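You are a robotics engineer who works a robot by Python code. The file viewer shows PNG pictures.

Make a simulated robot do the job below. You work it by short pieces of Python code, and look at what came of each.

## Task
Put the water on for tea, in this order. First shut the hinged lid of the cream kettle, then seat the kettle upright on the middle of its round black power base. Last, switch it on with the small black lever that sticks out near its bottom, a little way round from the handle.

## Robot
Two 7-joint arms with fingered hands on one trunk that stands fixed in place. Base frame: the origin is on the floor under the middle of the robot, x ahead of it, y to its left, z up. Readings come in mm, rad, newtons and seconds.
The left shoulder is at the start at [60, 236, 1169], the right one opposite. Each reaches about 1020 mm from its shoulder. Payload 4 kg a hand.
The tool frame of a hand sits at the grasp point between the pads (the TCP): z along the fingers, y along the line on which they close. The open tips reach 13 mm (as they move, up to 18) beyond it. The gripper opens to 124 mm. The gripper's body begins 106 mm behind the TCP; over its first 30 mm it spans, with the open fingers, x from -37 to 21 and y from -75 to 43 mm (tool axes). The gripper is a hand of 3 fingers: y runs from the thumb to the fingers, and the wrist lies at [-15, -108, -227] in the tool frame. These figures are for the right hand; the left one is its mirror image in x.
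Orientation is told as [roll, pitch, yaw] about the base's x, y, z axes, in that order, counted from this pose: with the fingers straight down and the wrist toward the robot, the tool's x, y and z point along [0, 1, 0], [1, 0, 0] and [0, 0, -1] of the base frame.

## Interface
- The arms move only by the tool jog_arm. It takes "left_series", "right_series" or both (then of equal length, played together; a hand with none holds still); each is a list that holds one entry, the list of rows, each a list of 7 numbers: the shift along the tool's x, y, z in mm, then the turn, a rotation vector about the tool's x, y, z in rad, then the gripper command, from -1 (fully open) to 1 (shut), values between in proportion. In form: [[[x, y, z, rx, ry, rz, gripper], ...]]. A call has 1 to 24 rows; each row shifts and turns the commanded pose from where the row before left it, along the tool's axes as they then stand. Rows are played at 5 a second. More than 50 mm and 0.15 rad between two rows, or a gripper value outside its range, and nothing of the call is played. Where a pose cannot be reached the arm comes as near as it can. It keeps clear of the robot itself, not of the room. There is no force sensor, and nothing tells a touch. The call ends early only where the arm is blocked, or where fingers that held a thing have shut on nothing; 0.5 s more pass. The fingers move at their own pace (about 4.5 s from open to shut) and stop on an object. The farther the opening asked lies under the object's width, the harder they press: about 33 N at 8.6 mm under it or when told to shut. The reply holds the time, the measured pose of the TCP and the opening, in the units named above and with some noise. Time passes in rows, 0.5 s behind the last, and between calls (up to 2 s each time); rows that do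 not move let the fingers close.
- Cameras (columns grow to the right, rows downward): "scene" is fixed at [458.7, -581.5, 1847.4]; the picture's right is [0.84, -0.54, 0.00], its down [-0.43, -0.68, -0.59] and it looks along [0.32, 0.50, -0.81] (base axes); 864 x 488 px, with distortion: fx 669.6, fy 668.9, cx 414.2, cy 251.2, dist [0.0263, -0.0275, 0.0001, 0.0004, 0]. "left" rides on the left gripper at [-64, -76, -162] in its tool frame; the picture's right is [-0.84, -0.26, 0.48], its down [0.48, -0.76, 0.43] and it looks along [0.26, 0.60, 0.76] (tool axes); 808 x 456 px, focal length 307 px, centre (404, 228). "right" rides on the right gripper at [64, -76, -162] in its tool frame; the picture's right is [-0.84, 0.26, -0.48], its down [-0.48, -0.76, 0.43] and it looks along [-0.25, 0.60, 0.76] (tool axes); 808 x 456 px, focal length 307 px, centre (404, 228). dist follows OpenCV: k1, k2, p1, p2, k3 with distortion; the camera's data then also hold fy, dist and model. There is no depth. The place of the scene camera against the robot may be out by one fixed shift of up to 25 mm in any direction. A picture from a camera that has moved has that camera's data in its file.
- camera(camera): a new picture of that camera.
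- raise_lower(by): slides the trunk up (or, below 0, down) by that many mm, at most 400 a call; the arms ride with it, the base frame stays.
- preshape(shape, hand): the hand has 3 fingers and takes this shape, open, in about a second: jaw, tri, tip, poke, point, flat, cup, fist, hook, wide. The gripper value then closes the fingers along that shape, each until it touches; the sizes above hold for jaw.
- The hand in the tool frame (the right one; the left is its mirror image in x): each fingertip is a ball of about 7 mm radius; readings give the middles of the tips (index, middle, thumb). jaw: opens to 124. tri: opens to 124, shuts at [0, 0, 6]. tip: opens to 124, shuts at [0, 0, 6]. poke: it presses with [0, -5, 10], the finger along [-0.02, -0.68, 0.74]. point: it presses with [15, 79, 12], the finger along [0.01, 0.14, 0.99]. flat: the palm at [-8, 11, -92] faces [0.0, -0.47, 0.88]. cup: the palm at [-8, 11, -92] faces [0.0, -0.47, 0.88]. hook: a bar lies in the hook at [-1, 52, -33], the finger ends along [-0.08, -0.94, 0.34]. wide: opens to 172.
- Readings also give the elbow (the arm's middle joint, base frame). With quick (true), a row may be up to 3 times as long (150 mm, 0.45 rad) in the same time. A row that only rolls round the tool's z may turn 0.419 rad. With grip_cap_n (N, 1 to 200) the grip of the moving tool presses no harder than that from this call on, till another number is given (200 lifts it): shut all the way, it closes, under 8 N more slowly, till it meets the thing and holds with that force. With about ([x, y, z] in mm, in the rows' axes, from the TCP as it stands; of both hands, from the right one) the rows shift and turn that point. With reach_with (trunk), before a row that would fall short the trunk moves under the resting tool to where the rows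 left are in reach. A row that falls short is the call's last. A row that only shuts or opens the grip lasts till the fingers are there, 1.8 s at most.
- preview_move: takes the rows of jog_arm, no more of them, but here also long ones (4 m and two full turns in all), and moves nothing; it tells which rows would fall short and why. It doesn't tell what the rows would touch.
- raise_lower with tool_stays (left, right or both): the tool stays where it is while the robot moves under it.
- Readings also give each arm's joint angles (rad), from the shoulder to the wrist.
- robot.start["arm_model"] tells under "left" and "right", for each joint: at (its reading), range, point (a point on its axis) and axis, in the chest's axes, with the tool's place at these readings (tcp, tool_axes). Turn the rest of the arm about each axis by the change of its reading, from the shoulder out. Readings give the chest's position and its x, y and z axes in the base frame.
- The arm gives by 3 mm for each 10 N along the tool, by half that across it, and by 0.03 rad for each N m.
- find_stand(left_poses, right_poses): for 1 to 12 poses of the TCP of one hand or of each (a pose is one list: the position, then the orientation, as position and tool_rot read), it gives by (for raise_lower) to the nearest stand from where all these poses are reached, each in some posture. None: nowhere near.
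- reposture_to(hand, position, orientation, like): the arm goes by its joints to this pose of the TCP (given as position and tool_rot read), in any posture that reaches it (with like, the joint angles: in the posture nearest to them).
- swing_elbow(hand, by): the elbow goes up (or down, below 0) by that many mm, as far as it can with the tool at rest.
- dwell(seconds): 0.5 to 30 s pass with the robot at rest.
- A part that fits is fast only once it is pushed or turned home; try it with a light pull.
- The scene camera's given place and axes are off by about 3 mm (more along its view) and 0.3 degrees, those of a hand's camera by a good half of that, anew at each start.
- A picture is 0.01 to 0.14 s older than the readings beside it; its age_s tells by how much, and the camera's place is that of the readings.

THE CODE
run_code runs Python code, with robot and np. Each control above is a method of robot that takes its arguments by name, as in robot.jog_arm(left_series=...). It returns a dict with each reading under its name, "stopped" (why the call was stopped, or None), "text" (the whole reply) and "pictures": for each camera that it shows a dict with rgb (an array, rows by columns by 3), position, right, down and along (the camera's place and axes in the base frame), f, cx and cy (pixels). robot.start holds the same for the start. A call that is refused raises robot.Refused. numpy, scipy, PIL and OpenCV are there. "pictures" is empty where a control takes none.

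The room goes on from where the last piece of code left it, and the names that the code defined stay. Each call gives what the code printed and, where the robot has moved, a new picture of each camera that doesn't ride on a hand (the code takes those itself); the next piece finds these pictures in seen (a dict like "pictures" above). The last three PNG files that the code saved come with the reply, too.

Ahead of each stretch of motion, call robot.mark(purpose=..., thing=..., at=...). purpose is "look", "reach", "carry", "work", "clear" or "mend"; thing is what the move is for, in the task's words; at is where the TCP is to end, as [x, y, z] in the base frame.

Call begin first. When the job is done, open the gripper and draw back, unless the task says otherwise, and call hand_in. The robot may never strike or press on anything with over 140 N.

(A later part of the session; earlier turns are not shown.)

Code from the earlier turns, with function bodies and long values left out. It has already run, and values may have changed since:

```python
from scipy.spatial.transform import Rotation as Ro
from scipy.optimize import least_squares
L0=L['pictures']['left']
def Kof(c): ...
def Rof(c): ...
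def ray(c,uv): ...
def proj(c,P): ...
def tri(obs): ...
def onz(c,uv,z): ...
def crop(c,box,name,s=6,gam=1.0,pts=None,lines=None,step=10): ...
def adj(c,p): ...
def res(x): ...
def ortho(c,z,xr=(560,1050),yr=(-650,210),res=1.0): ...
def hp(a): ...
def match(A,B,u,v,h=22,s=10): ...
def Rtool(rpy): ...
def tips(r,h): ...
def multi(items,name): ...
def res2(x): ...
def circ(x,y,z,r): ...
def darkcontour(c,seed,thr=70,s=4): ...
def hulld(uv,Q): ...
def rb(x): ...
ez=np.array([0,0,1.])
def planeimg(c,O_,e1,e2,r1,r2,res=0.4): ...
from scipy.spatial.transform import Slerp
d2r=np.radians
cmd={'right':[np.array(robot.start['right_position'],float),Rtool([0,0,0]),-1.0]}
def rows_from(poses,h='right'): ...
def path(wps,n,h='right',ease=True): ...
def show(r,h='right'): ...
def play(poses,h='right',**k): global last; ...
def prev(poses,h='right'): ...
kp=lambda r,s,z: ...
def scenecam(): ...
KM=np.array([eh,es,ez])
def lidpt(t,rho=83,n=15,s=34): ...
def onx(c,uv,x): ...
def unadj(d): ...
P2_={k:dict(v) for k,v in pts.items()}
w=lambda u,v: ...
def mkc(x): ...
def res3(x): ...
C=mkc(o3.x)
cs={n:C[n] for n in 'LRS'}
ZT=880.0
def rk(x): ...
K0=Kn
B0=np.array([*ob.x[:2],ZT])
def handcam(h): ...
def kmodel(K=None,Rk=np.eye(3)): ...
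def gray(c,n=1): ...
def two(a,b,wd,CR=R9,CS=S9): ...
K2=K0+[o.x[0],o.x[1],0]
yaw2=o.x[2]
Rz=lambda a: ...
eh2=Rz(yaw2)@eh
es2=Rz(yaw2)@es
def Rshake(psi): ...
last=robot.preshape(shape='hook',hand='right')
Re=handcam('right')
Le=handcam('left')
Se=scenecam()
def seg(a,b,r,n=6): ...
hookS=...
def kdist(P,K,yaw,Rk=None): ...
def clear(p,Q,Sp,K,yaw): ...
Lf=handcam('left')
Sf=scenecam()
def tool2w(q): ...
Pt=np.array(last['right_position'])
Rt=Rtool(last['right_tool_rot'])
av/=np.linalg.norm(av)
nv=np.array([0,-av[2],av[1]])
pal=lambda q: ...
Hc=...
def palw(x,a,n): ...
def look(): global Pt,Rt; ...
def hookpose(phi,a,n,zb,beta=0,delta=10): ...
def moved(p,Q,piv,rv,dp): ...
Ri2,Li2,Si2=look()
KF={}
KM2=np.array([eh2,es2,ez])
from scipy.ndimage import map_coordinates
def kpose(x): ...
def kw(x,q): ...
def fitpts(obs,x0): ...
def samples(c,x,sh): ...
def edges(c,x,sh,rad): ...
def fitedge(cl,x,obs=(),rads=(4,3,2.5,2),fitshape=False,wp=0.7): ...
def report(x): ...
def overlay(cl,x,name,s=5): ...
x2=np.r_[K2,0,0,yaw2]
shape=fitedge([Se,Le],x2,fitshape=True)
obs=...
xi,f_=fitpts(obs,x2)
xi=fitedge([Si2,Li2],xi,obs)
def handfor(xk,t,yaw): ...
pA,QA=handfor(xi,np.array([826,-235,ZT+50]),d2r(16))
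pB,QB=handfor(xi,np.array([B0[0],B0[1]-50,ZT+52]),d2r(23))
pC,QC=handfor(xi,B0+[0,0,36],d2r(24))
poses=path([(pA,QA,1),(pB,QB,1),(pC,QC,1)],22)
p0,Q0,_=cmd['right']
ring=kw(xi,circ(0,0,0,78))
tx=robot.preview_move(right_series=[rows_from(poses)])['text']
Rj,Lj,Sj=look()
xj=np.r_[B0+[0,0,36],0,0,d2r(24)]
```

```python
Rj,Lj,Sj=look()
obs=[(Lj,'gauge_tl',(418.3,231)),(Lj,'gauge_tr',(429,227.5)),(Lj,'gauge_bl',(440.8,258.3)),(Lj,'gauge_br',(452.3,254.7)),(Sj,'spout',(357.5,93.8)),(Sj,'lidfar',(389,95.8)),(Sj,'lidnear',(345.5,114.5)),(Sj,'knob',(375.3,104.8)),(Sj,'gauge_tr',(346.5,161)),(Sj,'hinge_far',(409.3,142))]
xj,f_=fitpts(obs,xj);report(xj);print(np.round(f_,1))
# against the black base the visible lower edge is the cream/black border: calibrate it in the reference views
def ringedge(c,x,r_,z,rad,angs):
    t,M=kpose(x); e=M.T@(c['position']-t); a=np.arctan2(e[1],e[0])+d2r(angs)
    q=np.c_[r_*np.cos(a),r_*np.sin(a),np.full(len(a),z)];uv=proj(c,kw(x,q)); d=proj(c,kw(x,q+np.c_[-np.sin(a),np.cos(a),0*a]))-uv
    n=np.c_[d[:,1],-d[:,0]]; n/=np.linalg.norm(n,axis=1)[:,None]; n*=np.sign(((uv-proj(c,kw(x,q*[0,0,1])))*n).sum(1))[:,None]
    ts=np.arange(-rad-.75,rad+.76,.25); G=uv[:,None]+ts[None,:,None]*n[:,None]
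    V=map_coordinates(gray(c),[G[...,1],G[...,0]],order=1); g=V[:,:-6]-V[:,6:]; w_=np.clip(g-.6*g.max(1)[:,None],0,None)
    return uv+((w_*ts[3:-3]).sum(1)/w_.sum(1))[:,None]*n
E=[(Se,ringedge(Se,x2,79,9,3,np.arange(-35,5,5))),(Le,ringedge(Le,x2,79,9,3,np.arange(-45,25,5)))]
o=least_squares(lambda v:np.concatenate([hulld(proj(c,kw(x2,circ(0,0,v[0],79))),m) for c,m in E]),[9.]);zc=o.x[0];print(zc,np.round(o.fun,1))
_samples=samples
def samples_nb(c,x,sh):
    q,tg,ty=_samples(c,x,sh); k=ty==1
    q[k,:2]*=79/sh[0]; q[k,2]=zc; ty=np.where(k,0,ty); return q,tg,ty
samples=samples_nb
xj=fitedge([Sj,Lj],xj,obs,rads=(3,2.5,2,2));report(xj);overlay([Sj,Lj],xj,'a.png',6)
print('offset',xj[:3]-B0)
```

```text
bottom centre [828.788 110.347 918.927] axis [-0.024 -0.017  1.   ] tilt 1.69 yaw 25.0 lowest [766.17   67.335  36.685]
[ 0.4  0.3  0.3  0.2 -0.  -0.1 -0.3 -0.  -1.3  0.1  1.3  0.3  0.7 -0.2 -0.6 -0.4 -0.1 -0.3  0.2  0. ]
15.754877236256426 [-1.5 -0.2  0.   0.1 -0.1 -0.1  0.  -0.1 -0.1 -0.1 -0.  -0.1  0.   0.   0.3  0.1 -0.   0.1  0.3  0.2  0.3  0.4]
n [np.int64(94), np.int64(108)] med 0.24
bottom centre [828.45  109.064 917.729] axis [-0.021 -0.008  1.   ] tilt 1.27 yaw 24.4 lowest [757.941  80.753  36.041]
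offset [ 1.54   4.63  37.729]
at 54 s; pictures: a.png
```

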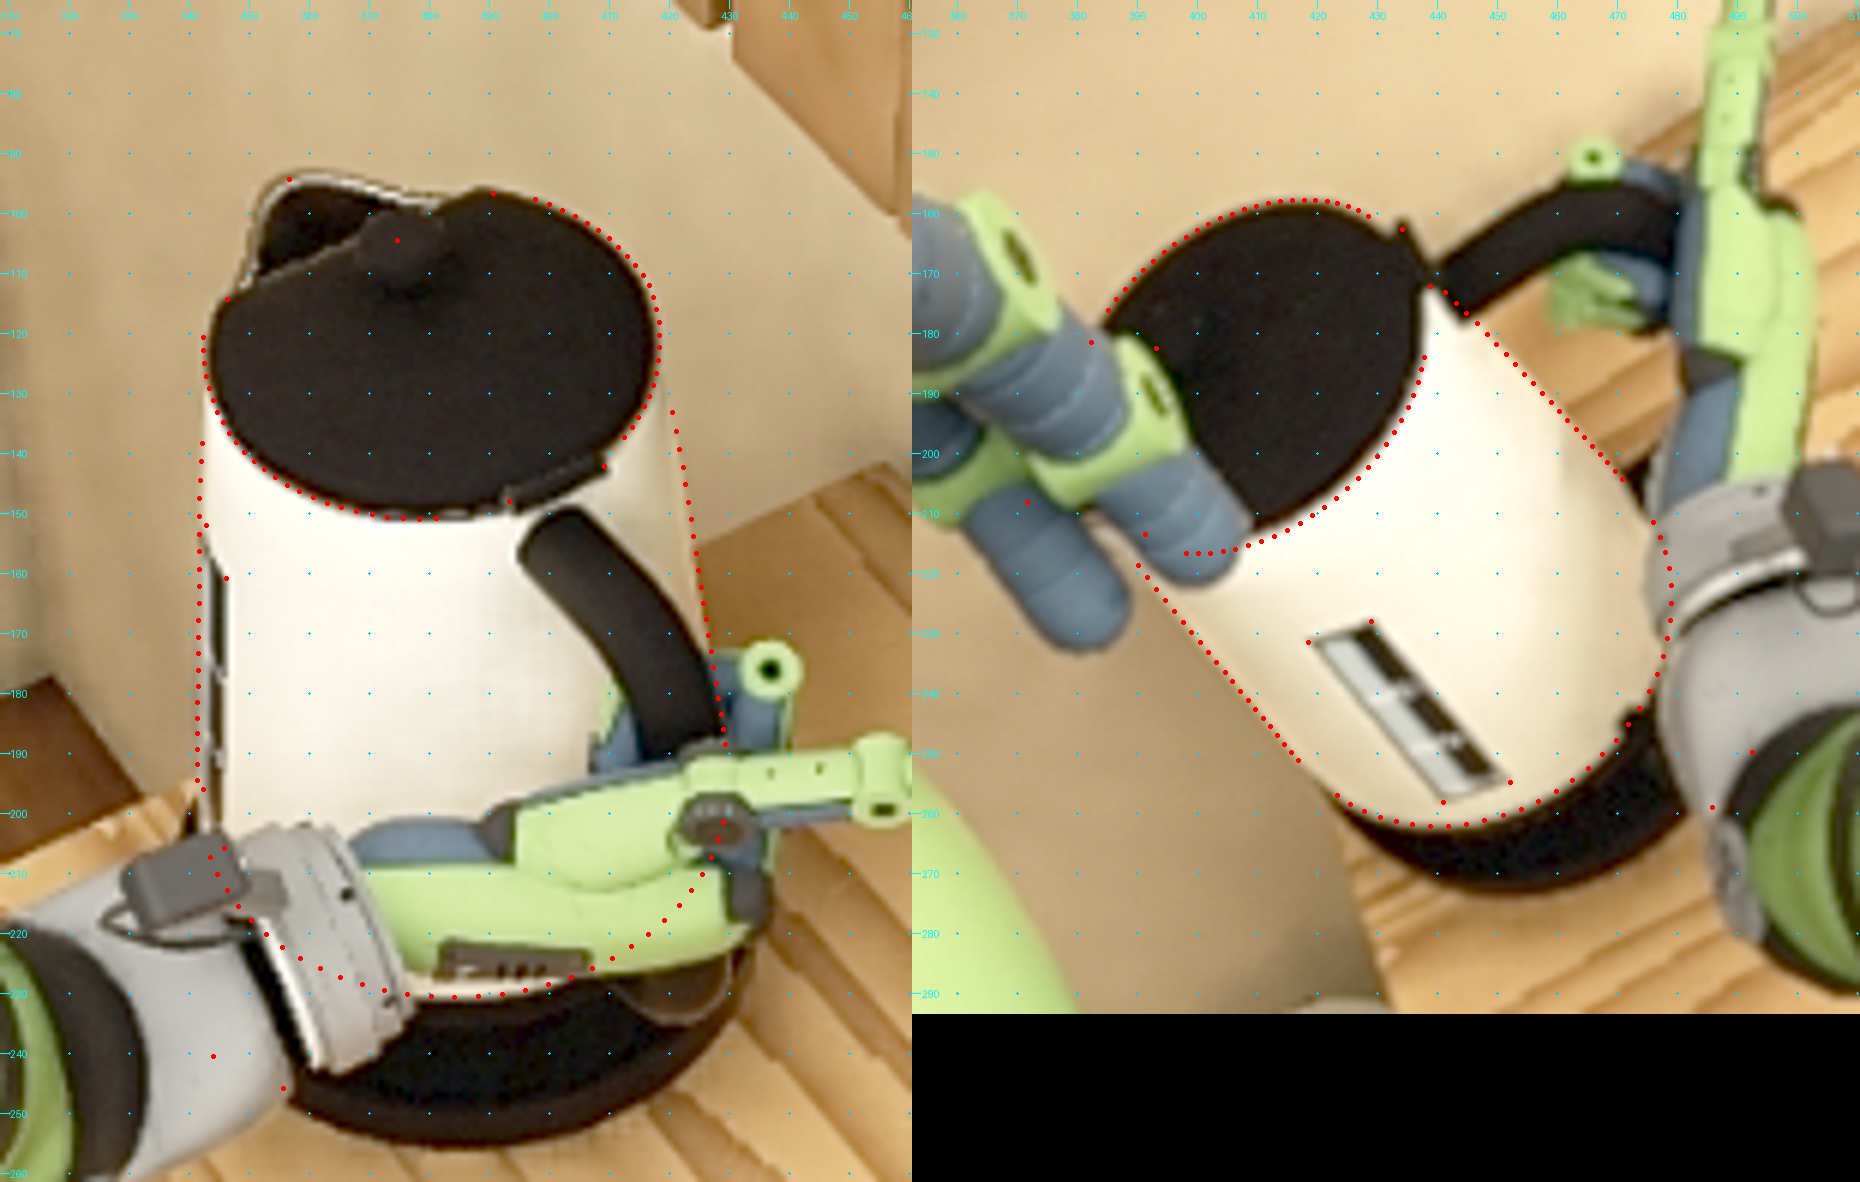

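```python
inn={'S':[(343,213),(346,202),(353,192),(363,186),(375,181.3),(387,180),(400,181.8),(412,186.5),(421,194),(428,205),(429.5,213)],'R':[(136.5,78),(140,69.5),(148,64),(160,60.5),(175,59.5),(190,62),(205,68.5),(218,78),(225,89)]}
o=least_squares(lambda v:np.concatenate([hulld(proj(cs[n],circ(B0[0],B0[1],ZT+v[0],v[1])),inn[n]) for n in inn]),[12,80.]);print('floor',o.x,np.round(o.fun,1))
zf=float(np.clip(o.x[0],9,17))
pA,QA=handfor(xj,B0+[0,0,24],xj[5]); pC,QC=handfor(xj,B0+[0,0,zf-1.5],xj[5])
robot.mark(purpose='carry',thing='cream kettle',at=[float(v) for v in pC])
r=play(path([(pA,QA,1),(pC,QC,1)],8))
Rk,Lk,Sk=look()
xk=np.r_[B0+[0,0,zf],0,0,xj[5]]
xk=fitedge([Sk,Lk],xk,[(Sk,'spout',tuple(proj(Sk,kw(xk,KF['spout']))[0])),(Sk,'hinge_far',tuple(proj(Sk,kw(xk,KF['hinge_far']))[0]))],rads=(4,3,2.5,2,2),wp=.2);report(xk);overlay([Sk,Lk],xk,'a.png',6)
print('offset',xk[:3]-B0)
multi([((c,(230,130,680,456),2,0.7),dict(step=20)) for c in (Rj,Rk)],'b.png')
```

```text
floor [14.036 79.103] [ 1.2  0.8  0.9 -0.2 -0.1 -0.4 -0.9 -1.  -1.6 -1.1 -0.6  0.3  0.3 -0.2 -0.3  0.5  0.9  0.7  0.8  0.4]
t 56.1 stopped None pos [883.9, 17.5, 1067.7] rot [112.013  18.85  -55.176] w 0.0 
 tips [[5.9, -8.6, -81.6], [-9.7, -3.9, -82.8], [45.8, 75.6, -49.4]] elbow [419.8, -110.1, 1286.8] q [-0.431, 1.293, -0.201, 1.361, 0.52, -1.178, 1.651] chest [2.9, 1.5, 1166.4]
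 err [-0.09  -1.708  3.603] [ 0.104  0.457 -0.096]
n [np.int64(95), np.int64(112)] med 0.28
bottom centre [828.865 104.72  896.799] axis [-0.003 -0.013  1.   ] tilt 0.73 yaw 30.3 lowest [814.076  30.179  15.826]
offset [ 1.955  0.285 16.799]
at 56 s; pictures: scene, a.png, b.png
```

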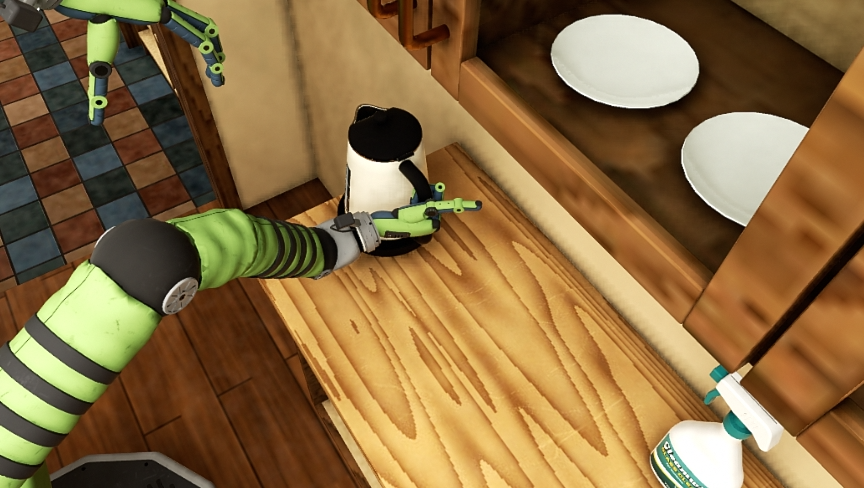

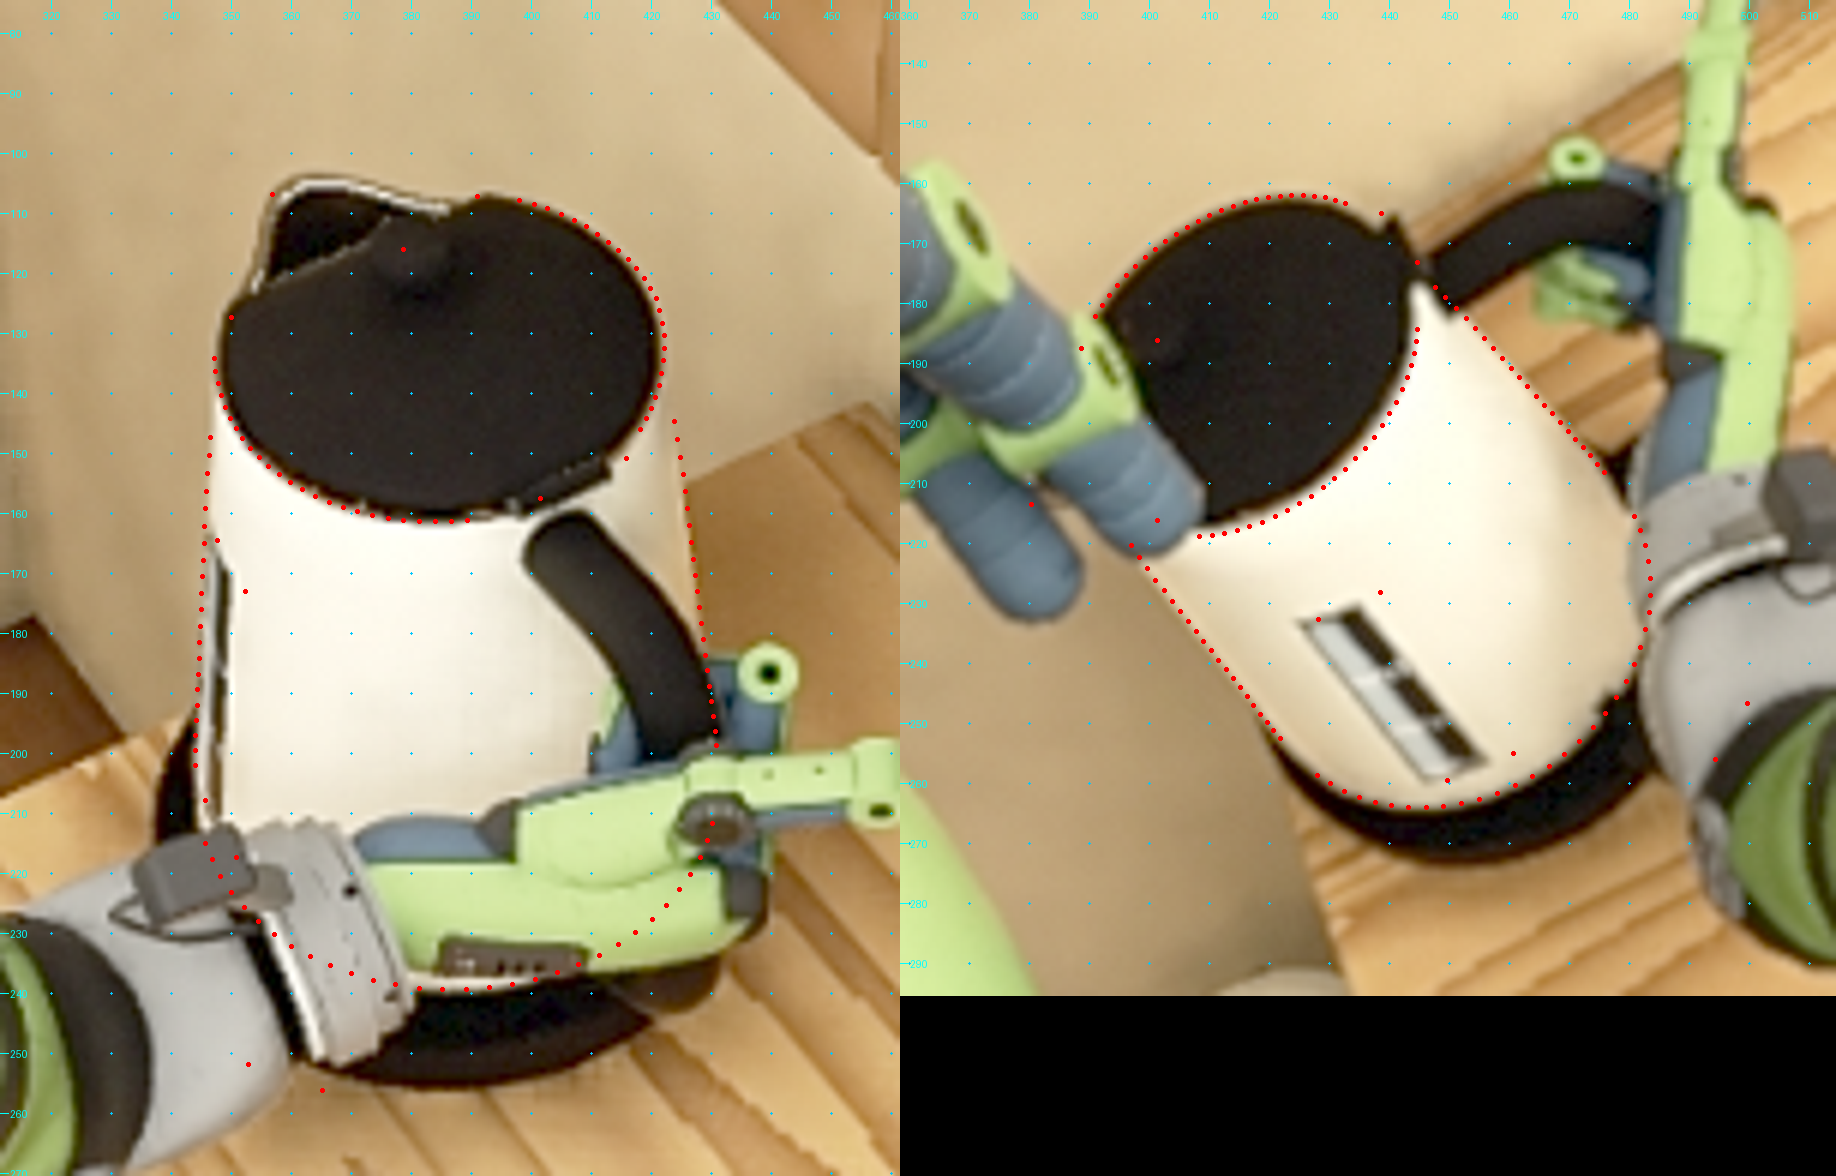

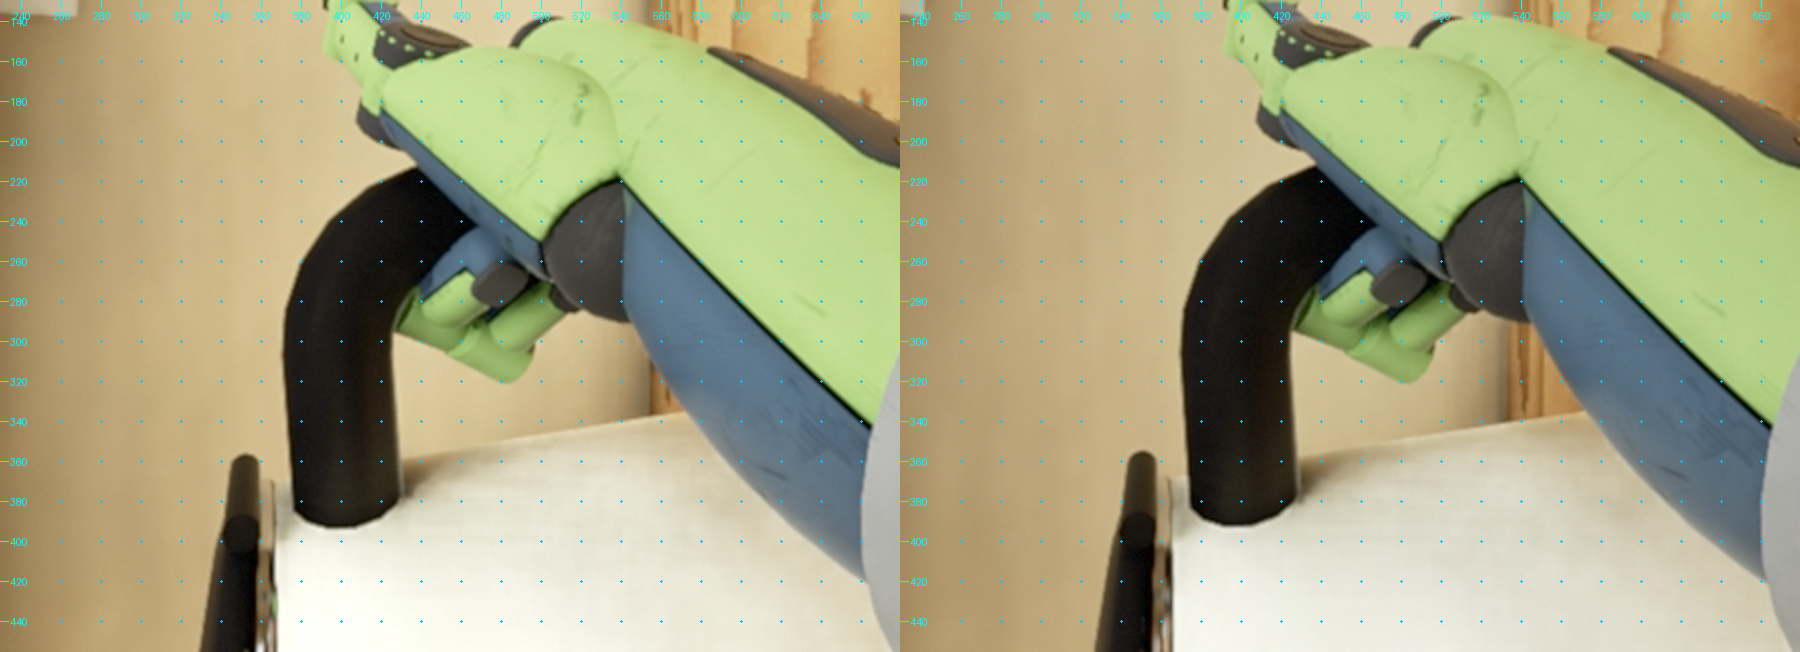

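```python
def avgcam(f,n=4):
    L_=[f() for _ in range(n)]; d=dict(L_[0]); d['rgb']=np.mean([c['rgb'] for c in L_],0).round().astype(np.uint8)
    for k in ('position','right','down','along'): d[k]=np.mean([c[k] for c in L_],0)
    return d
Sk=avgcam(scenecam);Lk=avgcam(lambda:handcam('left'))
print(Lk['position']-cs['L']['position'],Lk['along']-cs['L']['along'],Lj['along']-cs['L']['along'],Le['along']-cs['L']['along'])
for u,v in ((472,345),(515,190),(560,225),(432,285)): print(np.round(np.array(match(gray(L0),gray(Lk),u,v,h=8,s=4) or (0,0,0))-[u,v,0],2))
obs2=[]
for c,k,uv in obs:
    B=Sk if c is Sj else Lk; u,v=int(round(uv[0])),int(round(uv[1]))
    m=match(gray(c),gray(B),u,v,h=5,s=14)
    if m and m[2]>.9: obs2.append((B,k,(m[0]+uv[0]-u,m[1]+uv[1]-v))); print(k,np.round(obs2[-1][2],1),round(m[2],2))
xk=np.r_[B0+[0,0,15],0,0,xj[5]]
xk,f_=fitpts(obs2,xk);report(xk)
xk=fitedge([Sk,Lk],xk,obs2,rads=(3,2.5,2,2));report(xk);print('offset',xk[:3]-B0)
bl=lambda c:[proj(c,circ(B0[0],B0[1],ZT+z,r_)) for z,r_ in ((0,91.2),(17.2,90.7))]
multi([((Sk,(325,175,450,265),7,0.4),dict(lines=bl(Sk))),((Lk,(405,190,500,285),8,0.4),dict(lines=bl(Lk)))],'a.png')
multi([((Sf,(330,165,445,265),7,0.35),{}),((Lf,(410,195,500,280),8,0.35),{})],'b.png')
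```

```text
[ 1.4  1.  -0.6] [-0.     0.001  0.   ] [-0.     0.001 -0.   ] [0.    0.001 0.   ]
[ 0.03 -0.14  0.99]
[ 1.12 -0.88  0.96]
[-0.15 -0.4   0.98]
[ 0.17 -0.26  0.99]
gauge_tl [424.3 233.1] 0.99
gauge_tr [434.6 229.8] 0.98
gauge_bl [445.9 260.2] 0.97
gauge_br [457.1 256.6] 0.99
spout [361.4 104.8] 0.96
lidfar [392.9 106.9] 1.0
lidnear [350.3 124.2] 0.96
gauge_tr [350.4 170.4] 0.98
hinge_far [412.9 152.6] 0.98
bottom centre [829.805 105.597 897.447] axis [-0.008 -0.012  1.   ] tilt 0.81 yaw 24.7 lowest [786.415  43.21   16.37 ]
n [np.int64(94), np.int64(112)] med 0.24
bottom centre [829.571 104.799 896.377] axis [-0.005 -0.01   1.   ] tilt 0.62 yaw 24.1 lowest [795.78   36.73   15.557]
offset [ 2.661  0.365 16.377]
at 56 s; pictures: a.png, b.png
```

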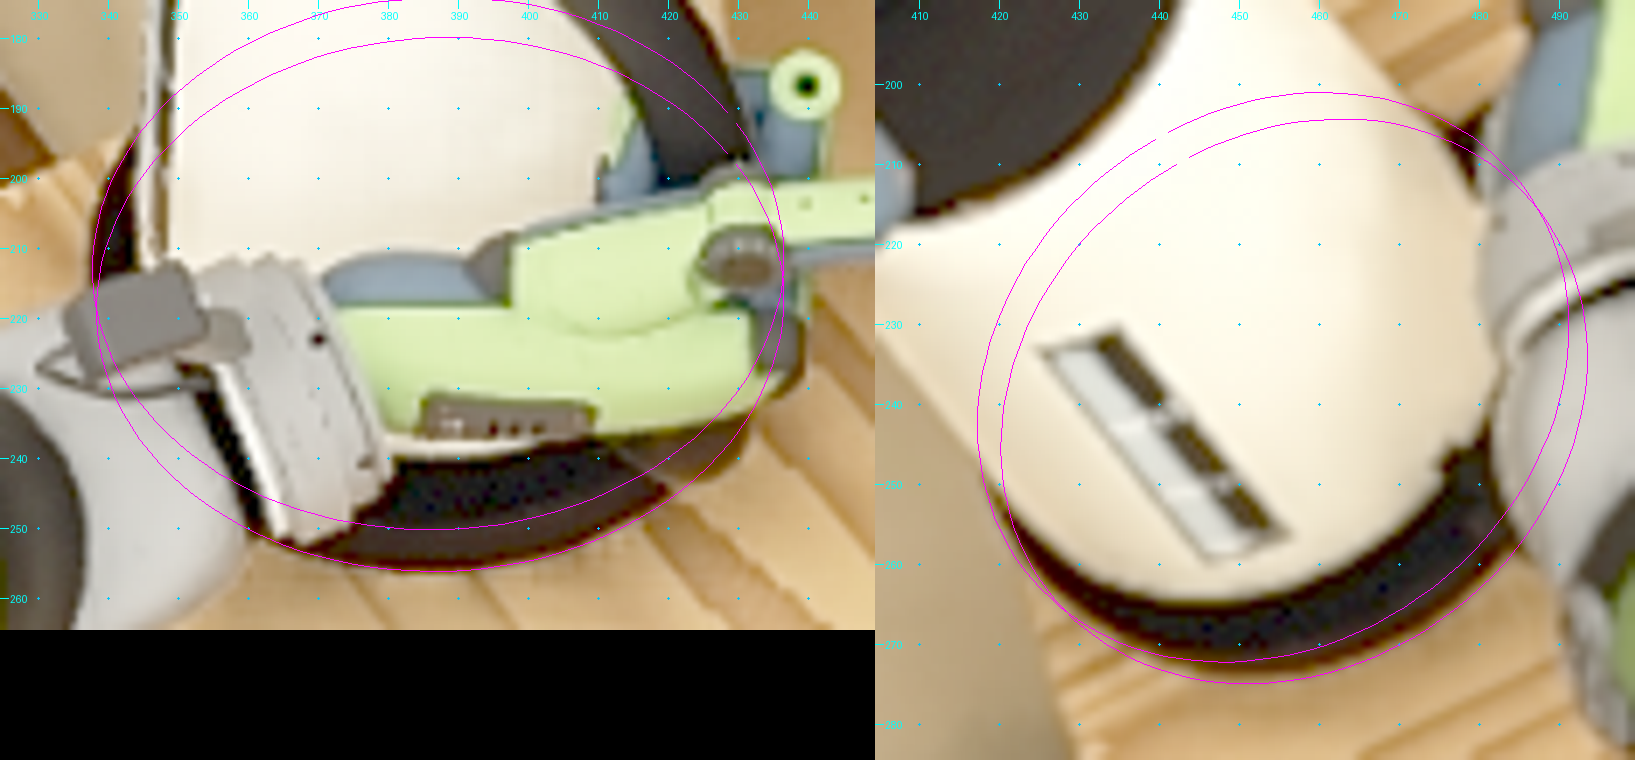

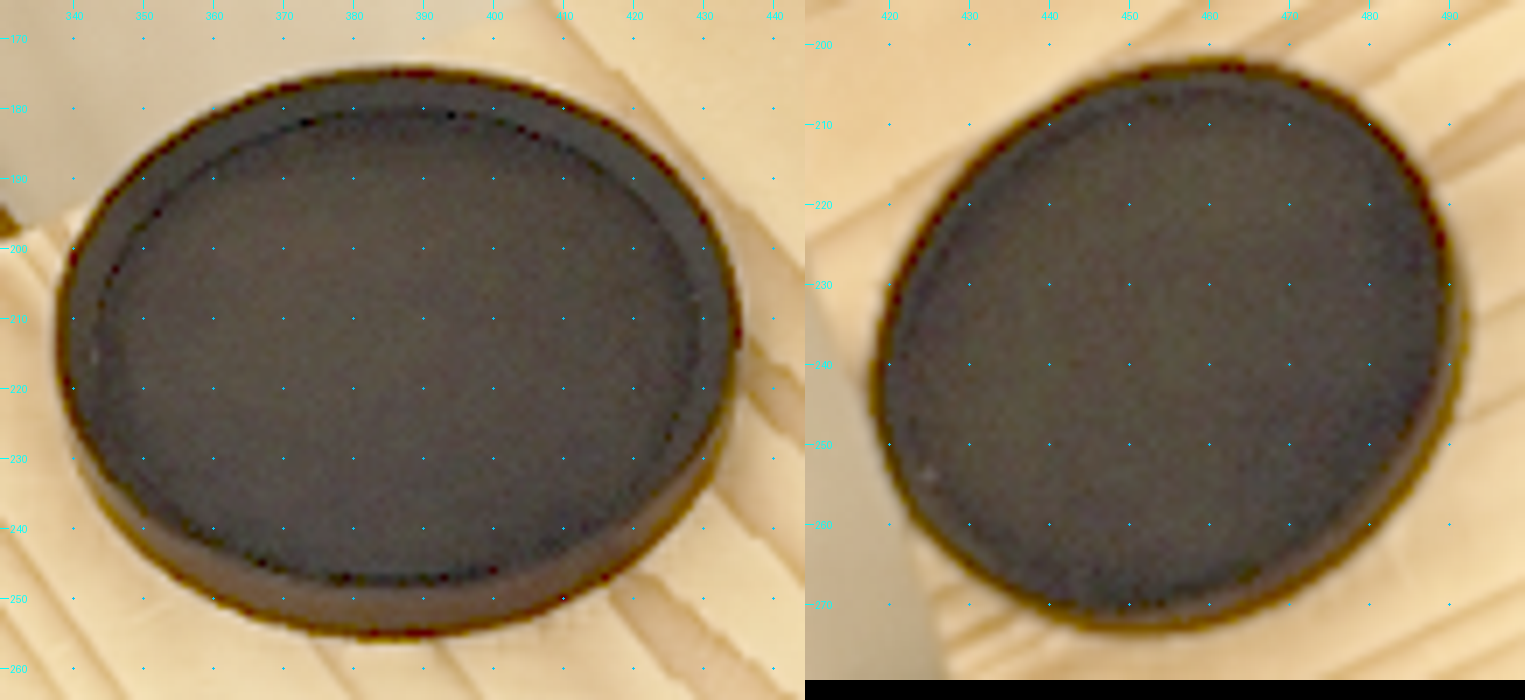

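```python
p0,Q0,_=cmd['right']
aw=Q0@av; aw[2]=0; aw/=np.linalg.norm(aw); nw=np.cross(ez,aw); print(aw,nw,Q0@nv)
d=-11*aw-1.0*nw-3*ez
robot.mark(purpose='clear',thing='handle of the kettle',at=[float(v) for v in p0+d])
r=play([(p0+f*d,Q0,-1) for f in (0.08,0.25,0.5,0.75,0.92,1)]+[(p0+d,Q0,-1)])
Rl,Ll,Sl=look()
for q in last['right_fingertips']:print(pal(np.array(q)))
overlay([Sl,Ll],xk,'a.png',6)
multi([((c,(230,130,680,456),2,0.7),dict(step=20)) for c in (Rk,Rl)],'b.png')
```

```text
[ 0.875 -0.484  0.   ] [ 0.484  0.875 -0.   ] [0.473 0.747 0.468]
t 58.3 stopped None pos [874.3, 23.8, 1062.7] rot [112.357  18.507 -55.119] w 40.1 
 tips [[6.9, 39.0, -18.0], [-10.0, 42.3, -8.4], [58.7, 70.9, -47.4]] elbow [418.8, -110.3, 1286.7] q [-0.438, 1.299, -0.195, 1.388, 0.52, -1.213, 1.658] chest [3.8, 0.7, 1166.7]
 err [0.418 0.139 1.603] [ 0.009 -0.007 -0.149]
[ 6.9   59.56  52.083]
[-10.     66.994  58.996]
[58.7   73.848 11.121]
at 58 s; pictures: scene, a.png, b.png
```

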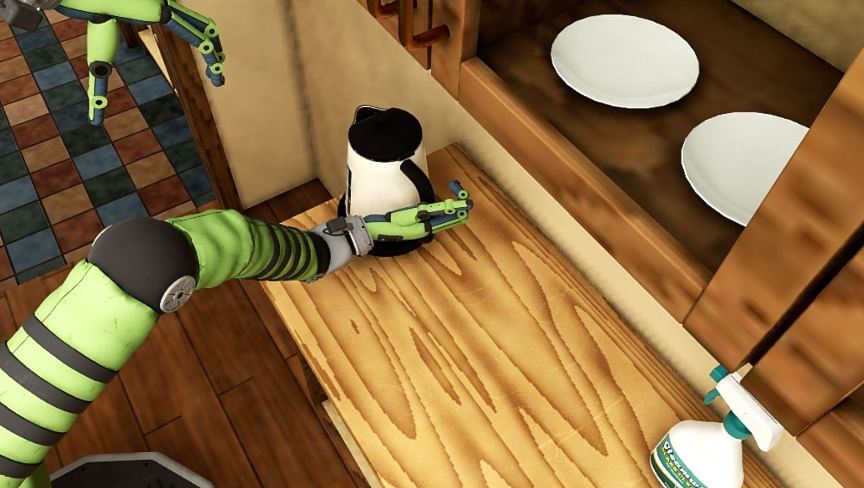

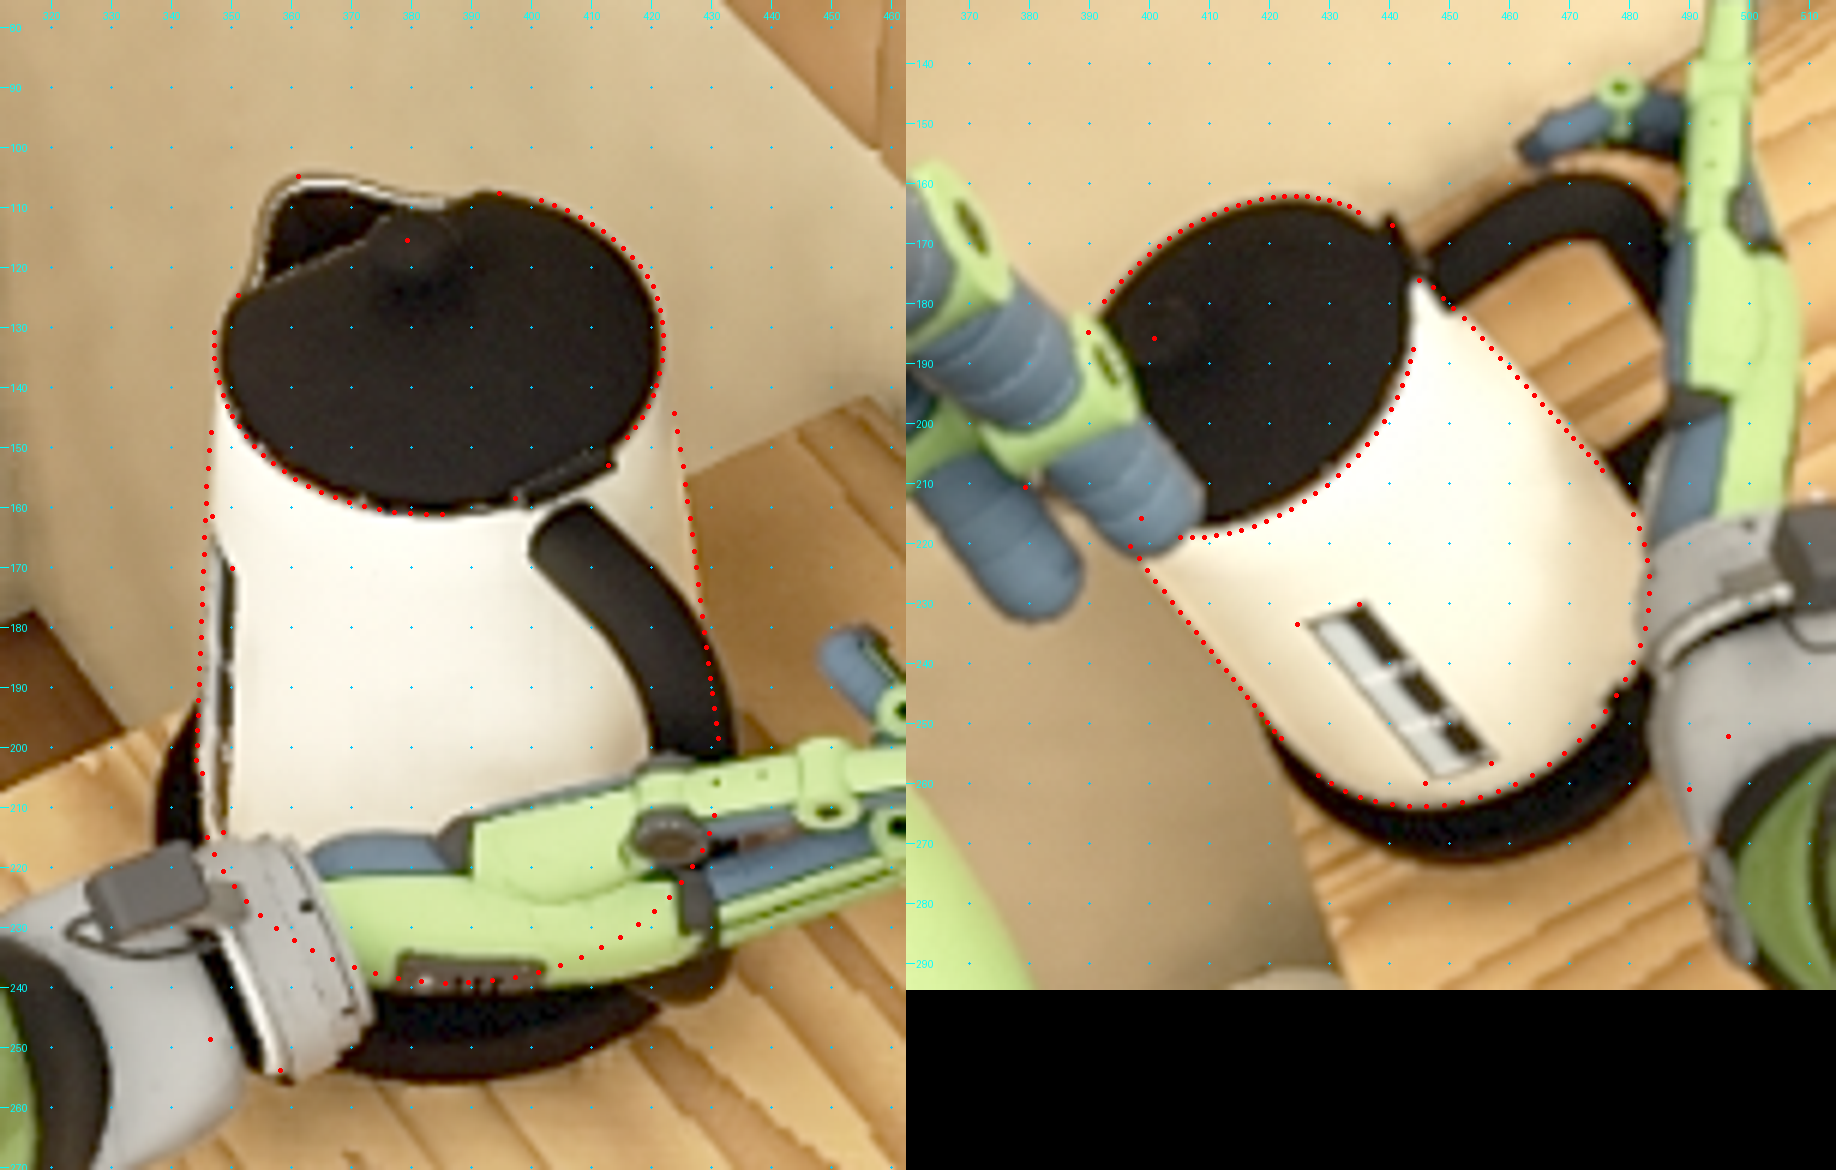

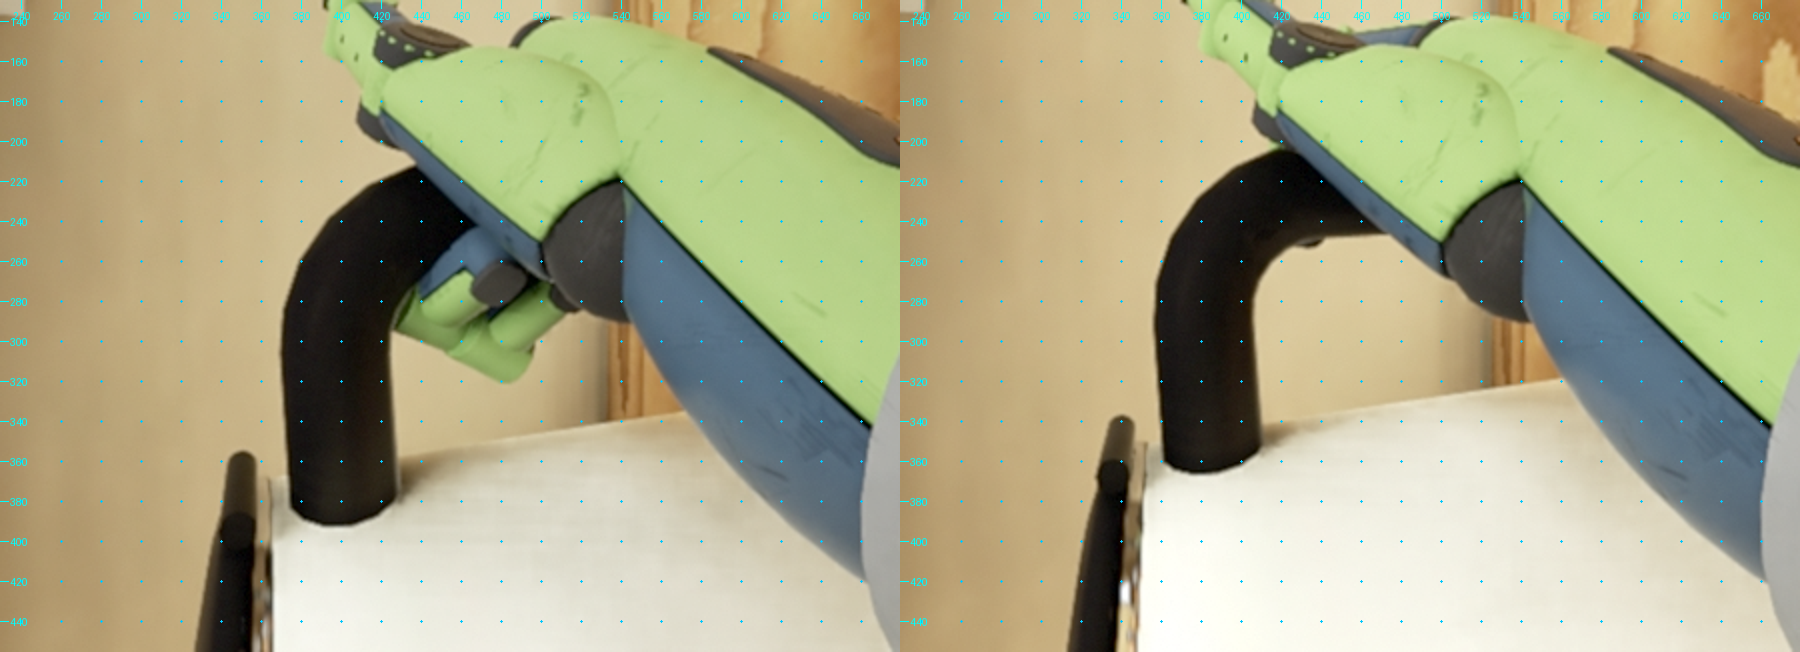

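```python
Sl=avgcam(scenecam,3);Ll=avgcam(lambda:handcam('left'),3)
def follow(obs,Sn,Ln,s=6):
    out=[]
    for c,k,uv in obs:
        B=Sn if 'dist' in c else Ln; u,v=int(round(uv[0])),int(round(uv[1]))
        m=match(gray(c),gray(B),u,v,h=5,s=s)
        if m and m[2]>.9: out.append((B,k,(m[0]+uv[0]-u,m[1]+uv[1]-v)))
    return out
obs3=follow(obs2,Sl,Ll)
xl=fitedge([Sl,Ll],xk,obs3,rads=(3,2.5,2,2));report(xl);print('offset',xl[:3]-B0,len(obs3))
lv=(KF['lev1']+KF['lev2'])/2; lu=np.r_[lv[:2]/np.linalg.norm(lv[:2]),0]
Lp=kw(xl,113*lu+[0,0,25])[0]; lw=kpose(xl)[1]@lu; print('lever',Lp,lw)
Rp=Rtool([d2r(15),d2r(-8),d2r(15)]); tp=np.array([15,78,5.])
Ppre=Lp+12*lw+60*ez-Rp@tp
p0,Q0,_=cmd['right']; sl=Slerp([0,1],Ro.from_matrix([Q0,Rp]))
W1=p0-55*nw+5*ez; W2=np.array([770,-75,1040.])
poses=path([(W1,sl(0.04).as_matrix(),-1),(W2,sl(0.45).as_matrix(),-1),(Ppre,Rp,-1)],22)
for (p,Q,g),row in zip(poses,rows_from(poses)): print(np.round(p),clear(p,Q,hookS,xl[:3],xl[5]),round(np.linalg.norm(row[3:6]),3),np.round(p+Q@[-15,-108,-227]))
prev(poses)
```

```text
n [np.int64(87), np.int64(115)] med 0.3
bottom centre [830.049 103.042 895.744] axis [-0.006 -0.     1.   ] tilt 0.33 yaw 25.6 lowest [754.061 104.282  15.305]
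offset [ 3.139 -1.393 15.744] 9
lever [733.141  44.685 920.184] [-0.856 -0.516 -0.005]
[ 871.   16. 1062.] [ 41. 134.   6. 375.  57.] 0.002 [ 626.    9. 1002.]
[ 866.    7. 1064.] [ 52. 143.  17. 366.  58.] 0.009 [ 622.   -3. 1003.]
[ 860.   -5. 1065.] [ 66. 155.  30. 356.  60.] 0.018 [ 616.  -17. 1005.]
[ 853.  -17. 1066.] [ 82. 165.  34. 346.  63.] 0.029 [ 609.  -34. 1008.]
[ 845.  -27. 1066.] [ 94. 172.  38. 338.  65.] 0.038 [ 601.  -51. 1010.]
[ 835.  -37. 1065.] [103. 181.  42. 331.  68.] 0.069 [ 592.  -72. 1013.]
[ 825.  -47. 1062.] [113. 190.  49. 326.  72.] 0.109 [ 582. -100. 1017.]
[ 813.  -57. 1058.] [122. 199.  58. 323.  81.] 0.143 [ 574. -131. 1026.]
[ 800.  -66. 1053.] [130. 207.  66. 319.  93.] 0.165 [ 568. -162. 1038.]
[ 787.  -72. 1047.] [135. 211.  71. 317. 108.] 0.173 [ 564. -188. 1053.]
[ 773.  -75. 1041.] [137. 212.  74. 320. 124.] 0.163 [ 560. -206. 1069.]
[ 760.  -74. 1035.] [136. 210.  74. 328. 140.] 0.146 [ 557. -216. 1085.]
[ 746.  -72. 1029.] [132. 201.  74. 339. 147.] 0.143 [ 555. -219. 1100.]
[ 732.  -67. 1022.] [126. 185.  73. 351. 142.] 0.139 [ 553. -217. 1114.]
[ 719.  -60. 1014.] [110. 168.  66. 366. 136.] 0.134 [ 551. -210. 1127.]
[ 706.  -51. 1006.] [ 94. 152.  60. 383. 130.] 0.127 [ 549. -198. 1138.]
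[694. -42. 999.] [ 80. 140.  62. 397. 123.] 0.118 [ 548. -183. 1147.]
[683. -32. 991.] [ 69. 131.  64. 410. 116.] 0.108 [ 546. -165. 1155.]
[673. -21. 985.] [ 61. 127.  65. 424. 109.] 0.095 [ 544. -147. 1160.]
[664. -12. 979.] [ 58. 127.  70. 437. 103.] 0.081 [ 542. -130. 1164.]
[657.  -3. 974.] [ 57. 130.  76. 449.  98.] 0.065 [ 540. -115. 1167.]
[652.   3. 970.] [ 58. 133.  83. 459.  94.] 0.048 [ 539. -103. 1168.]
every row is in reach
right fingertips at the last pose, as now bent (base frame): [[686.0, 15.0, 994.0], [695.0, 3.0, 983.0], [700.0, 62.0, 1041.0]]
at 58 s; pictures: scene
```

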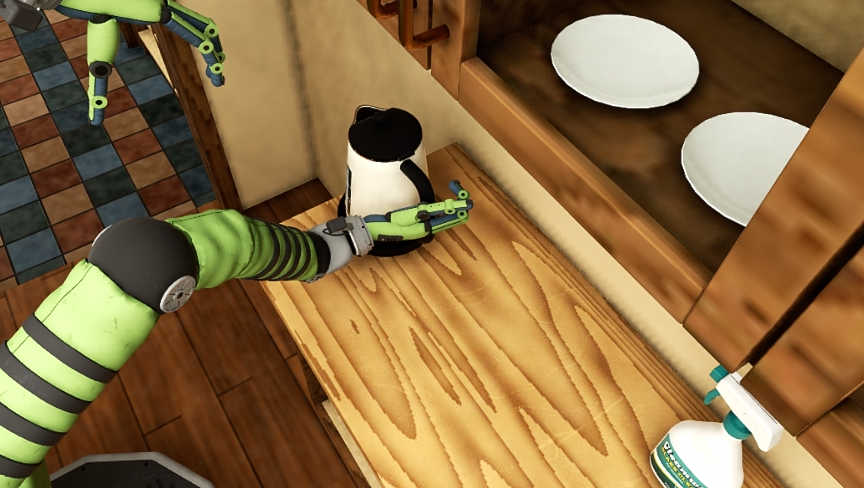

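```python
W1=p0-45*nw+5*ez; W2=np.array([768,-48,1040.])
poses=path([(W1,sl(0.10).as_matrix(),-1),(W2,sl(0.47).as_matrix(),-1),(Ppre,Rp,-1)],22)
cl=np.array([clear(p,Q,hookS,xl[:3],xl[5]) for p,Q,g in poses]);mr=max(np.linalg.norm(r[3:6]) for r in rows_from(poses));print(cl[:,2],cl[3:].min(0),mr)
tx=robot.preview_move(right_series=[rows_from(poses)])['text']
assert cl[3:].min()>20 and mr<.15 and 'every row is in reach' in tx
robot.mark(purpose='reach',thing='small black lever',at=[float(v) for v in Ppre])
r=play(poses)
if r['stopped'] is None:
    last=robot.preshape(shape='point',hand='right'); show(last)
Rm,Lm,Sm=look()
print(tips(last,'right'))
crop(Rm,(150,60,660,456),'a.png',3,0.55,step=20,pts=proj(Rm,np.vstack([Lp,tips(last,'right'),kw(xl,[KF['lev1'],KF['lev2']])])))
overlay([Sm,Lm],xl,'b.png',6)
```

```text
[ 6. 18. 32. 35. 36. 36. 37. 40. 44. 46. 49. 52. 55. 53. 53. 56. 60. 61. 65. 71. 77. 83.] [ 56. 123.  35. 341.  70.] 0.13892098116303572
t 63.8 stopped None pos [649.6, 3.9, 971.7] rot [15.011 -7.907 14.84 ] w 40.1 
 tips [[6.9, 39.0, -18.0], [-10.0, 42.3, -8.4], [58.7, 70.9, -47.4]] elbow [292.1, -80.8, 1454.6] q [-0.887, 0.93, -0.813, 1.962, -0.918, -0.501, 1.244] chest [2.7, 0.6, 1170.1]
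 err [-2.614  0.683  1.493] [-0.013  0.093 -0.159]
t 65.4 stopped None pos [649.6, 3.9, 971.8] rot [15.011 -7.907 14.84 ] w 0.0 
 tips [[15.4, 81.3, 3.6], [-8.9, -13.2, -63.5], [21.1, 53.2, -33.6]] elbow [292.1, -80.8, 1454.6] q [-0.887, 0.93, -0.813, 1.962, -0.916, -0.501, 1.244] chest [2.6, 0.6, 1170.1]
 err [-2.614  0.683  1.593] [-0.013  0.093 -0.159]
[[ 723.325   39.786  983.491]
 [ 635.526  -25.737 1028.451]
 [ 692.504   27.347 1016.676]]
at 65 s; pictures: scene, a.png, b.png
```

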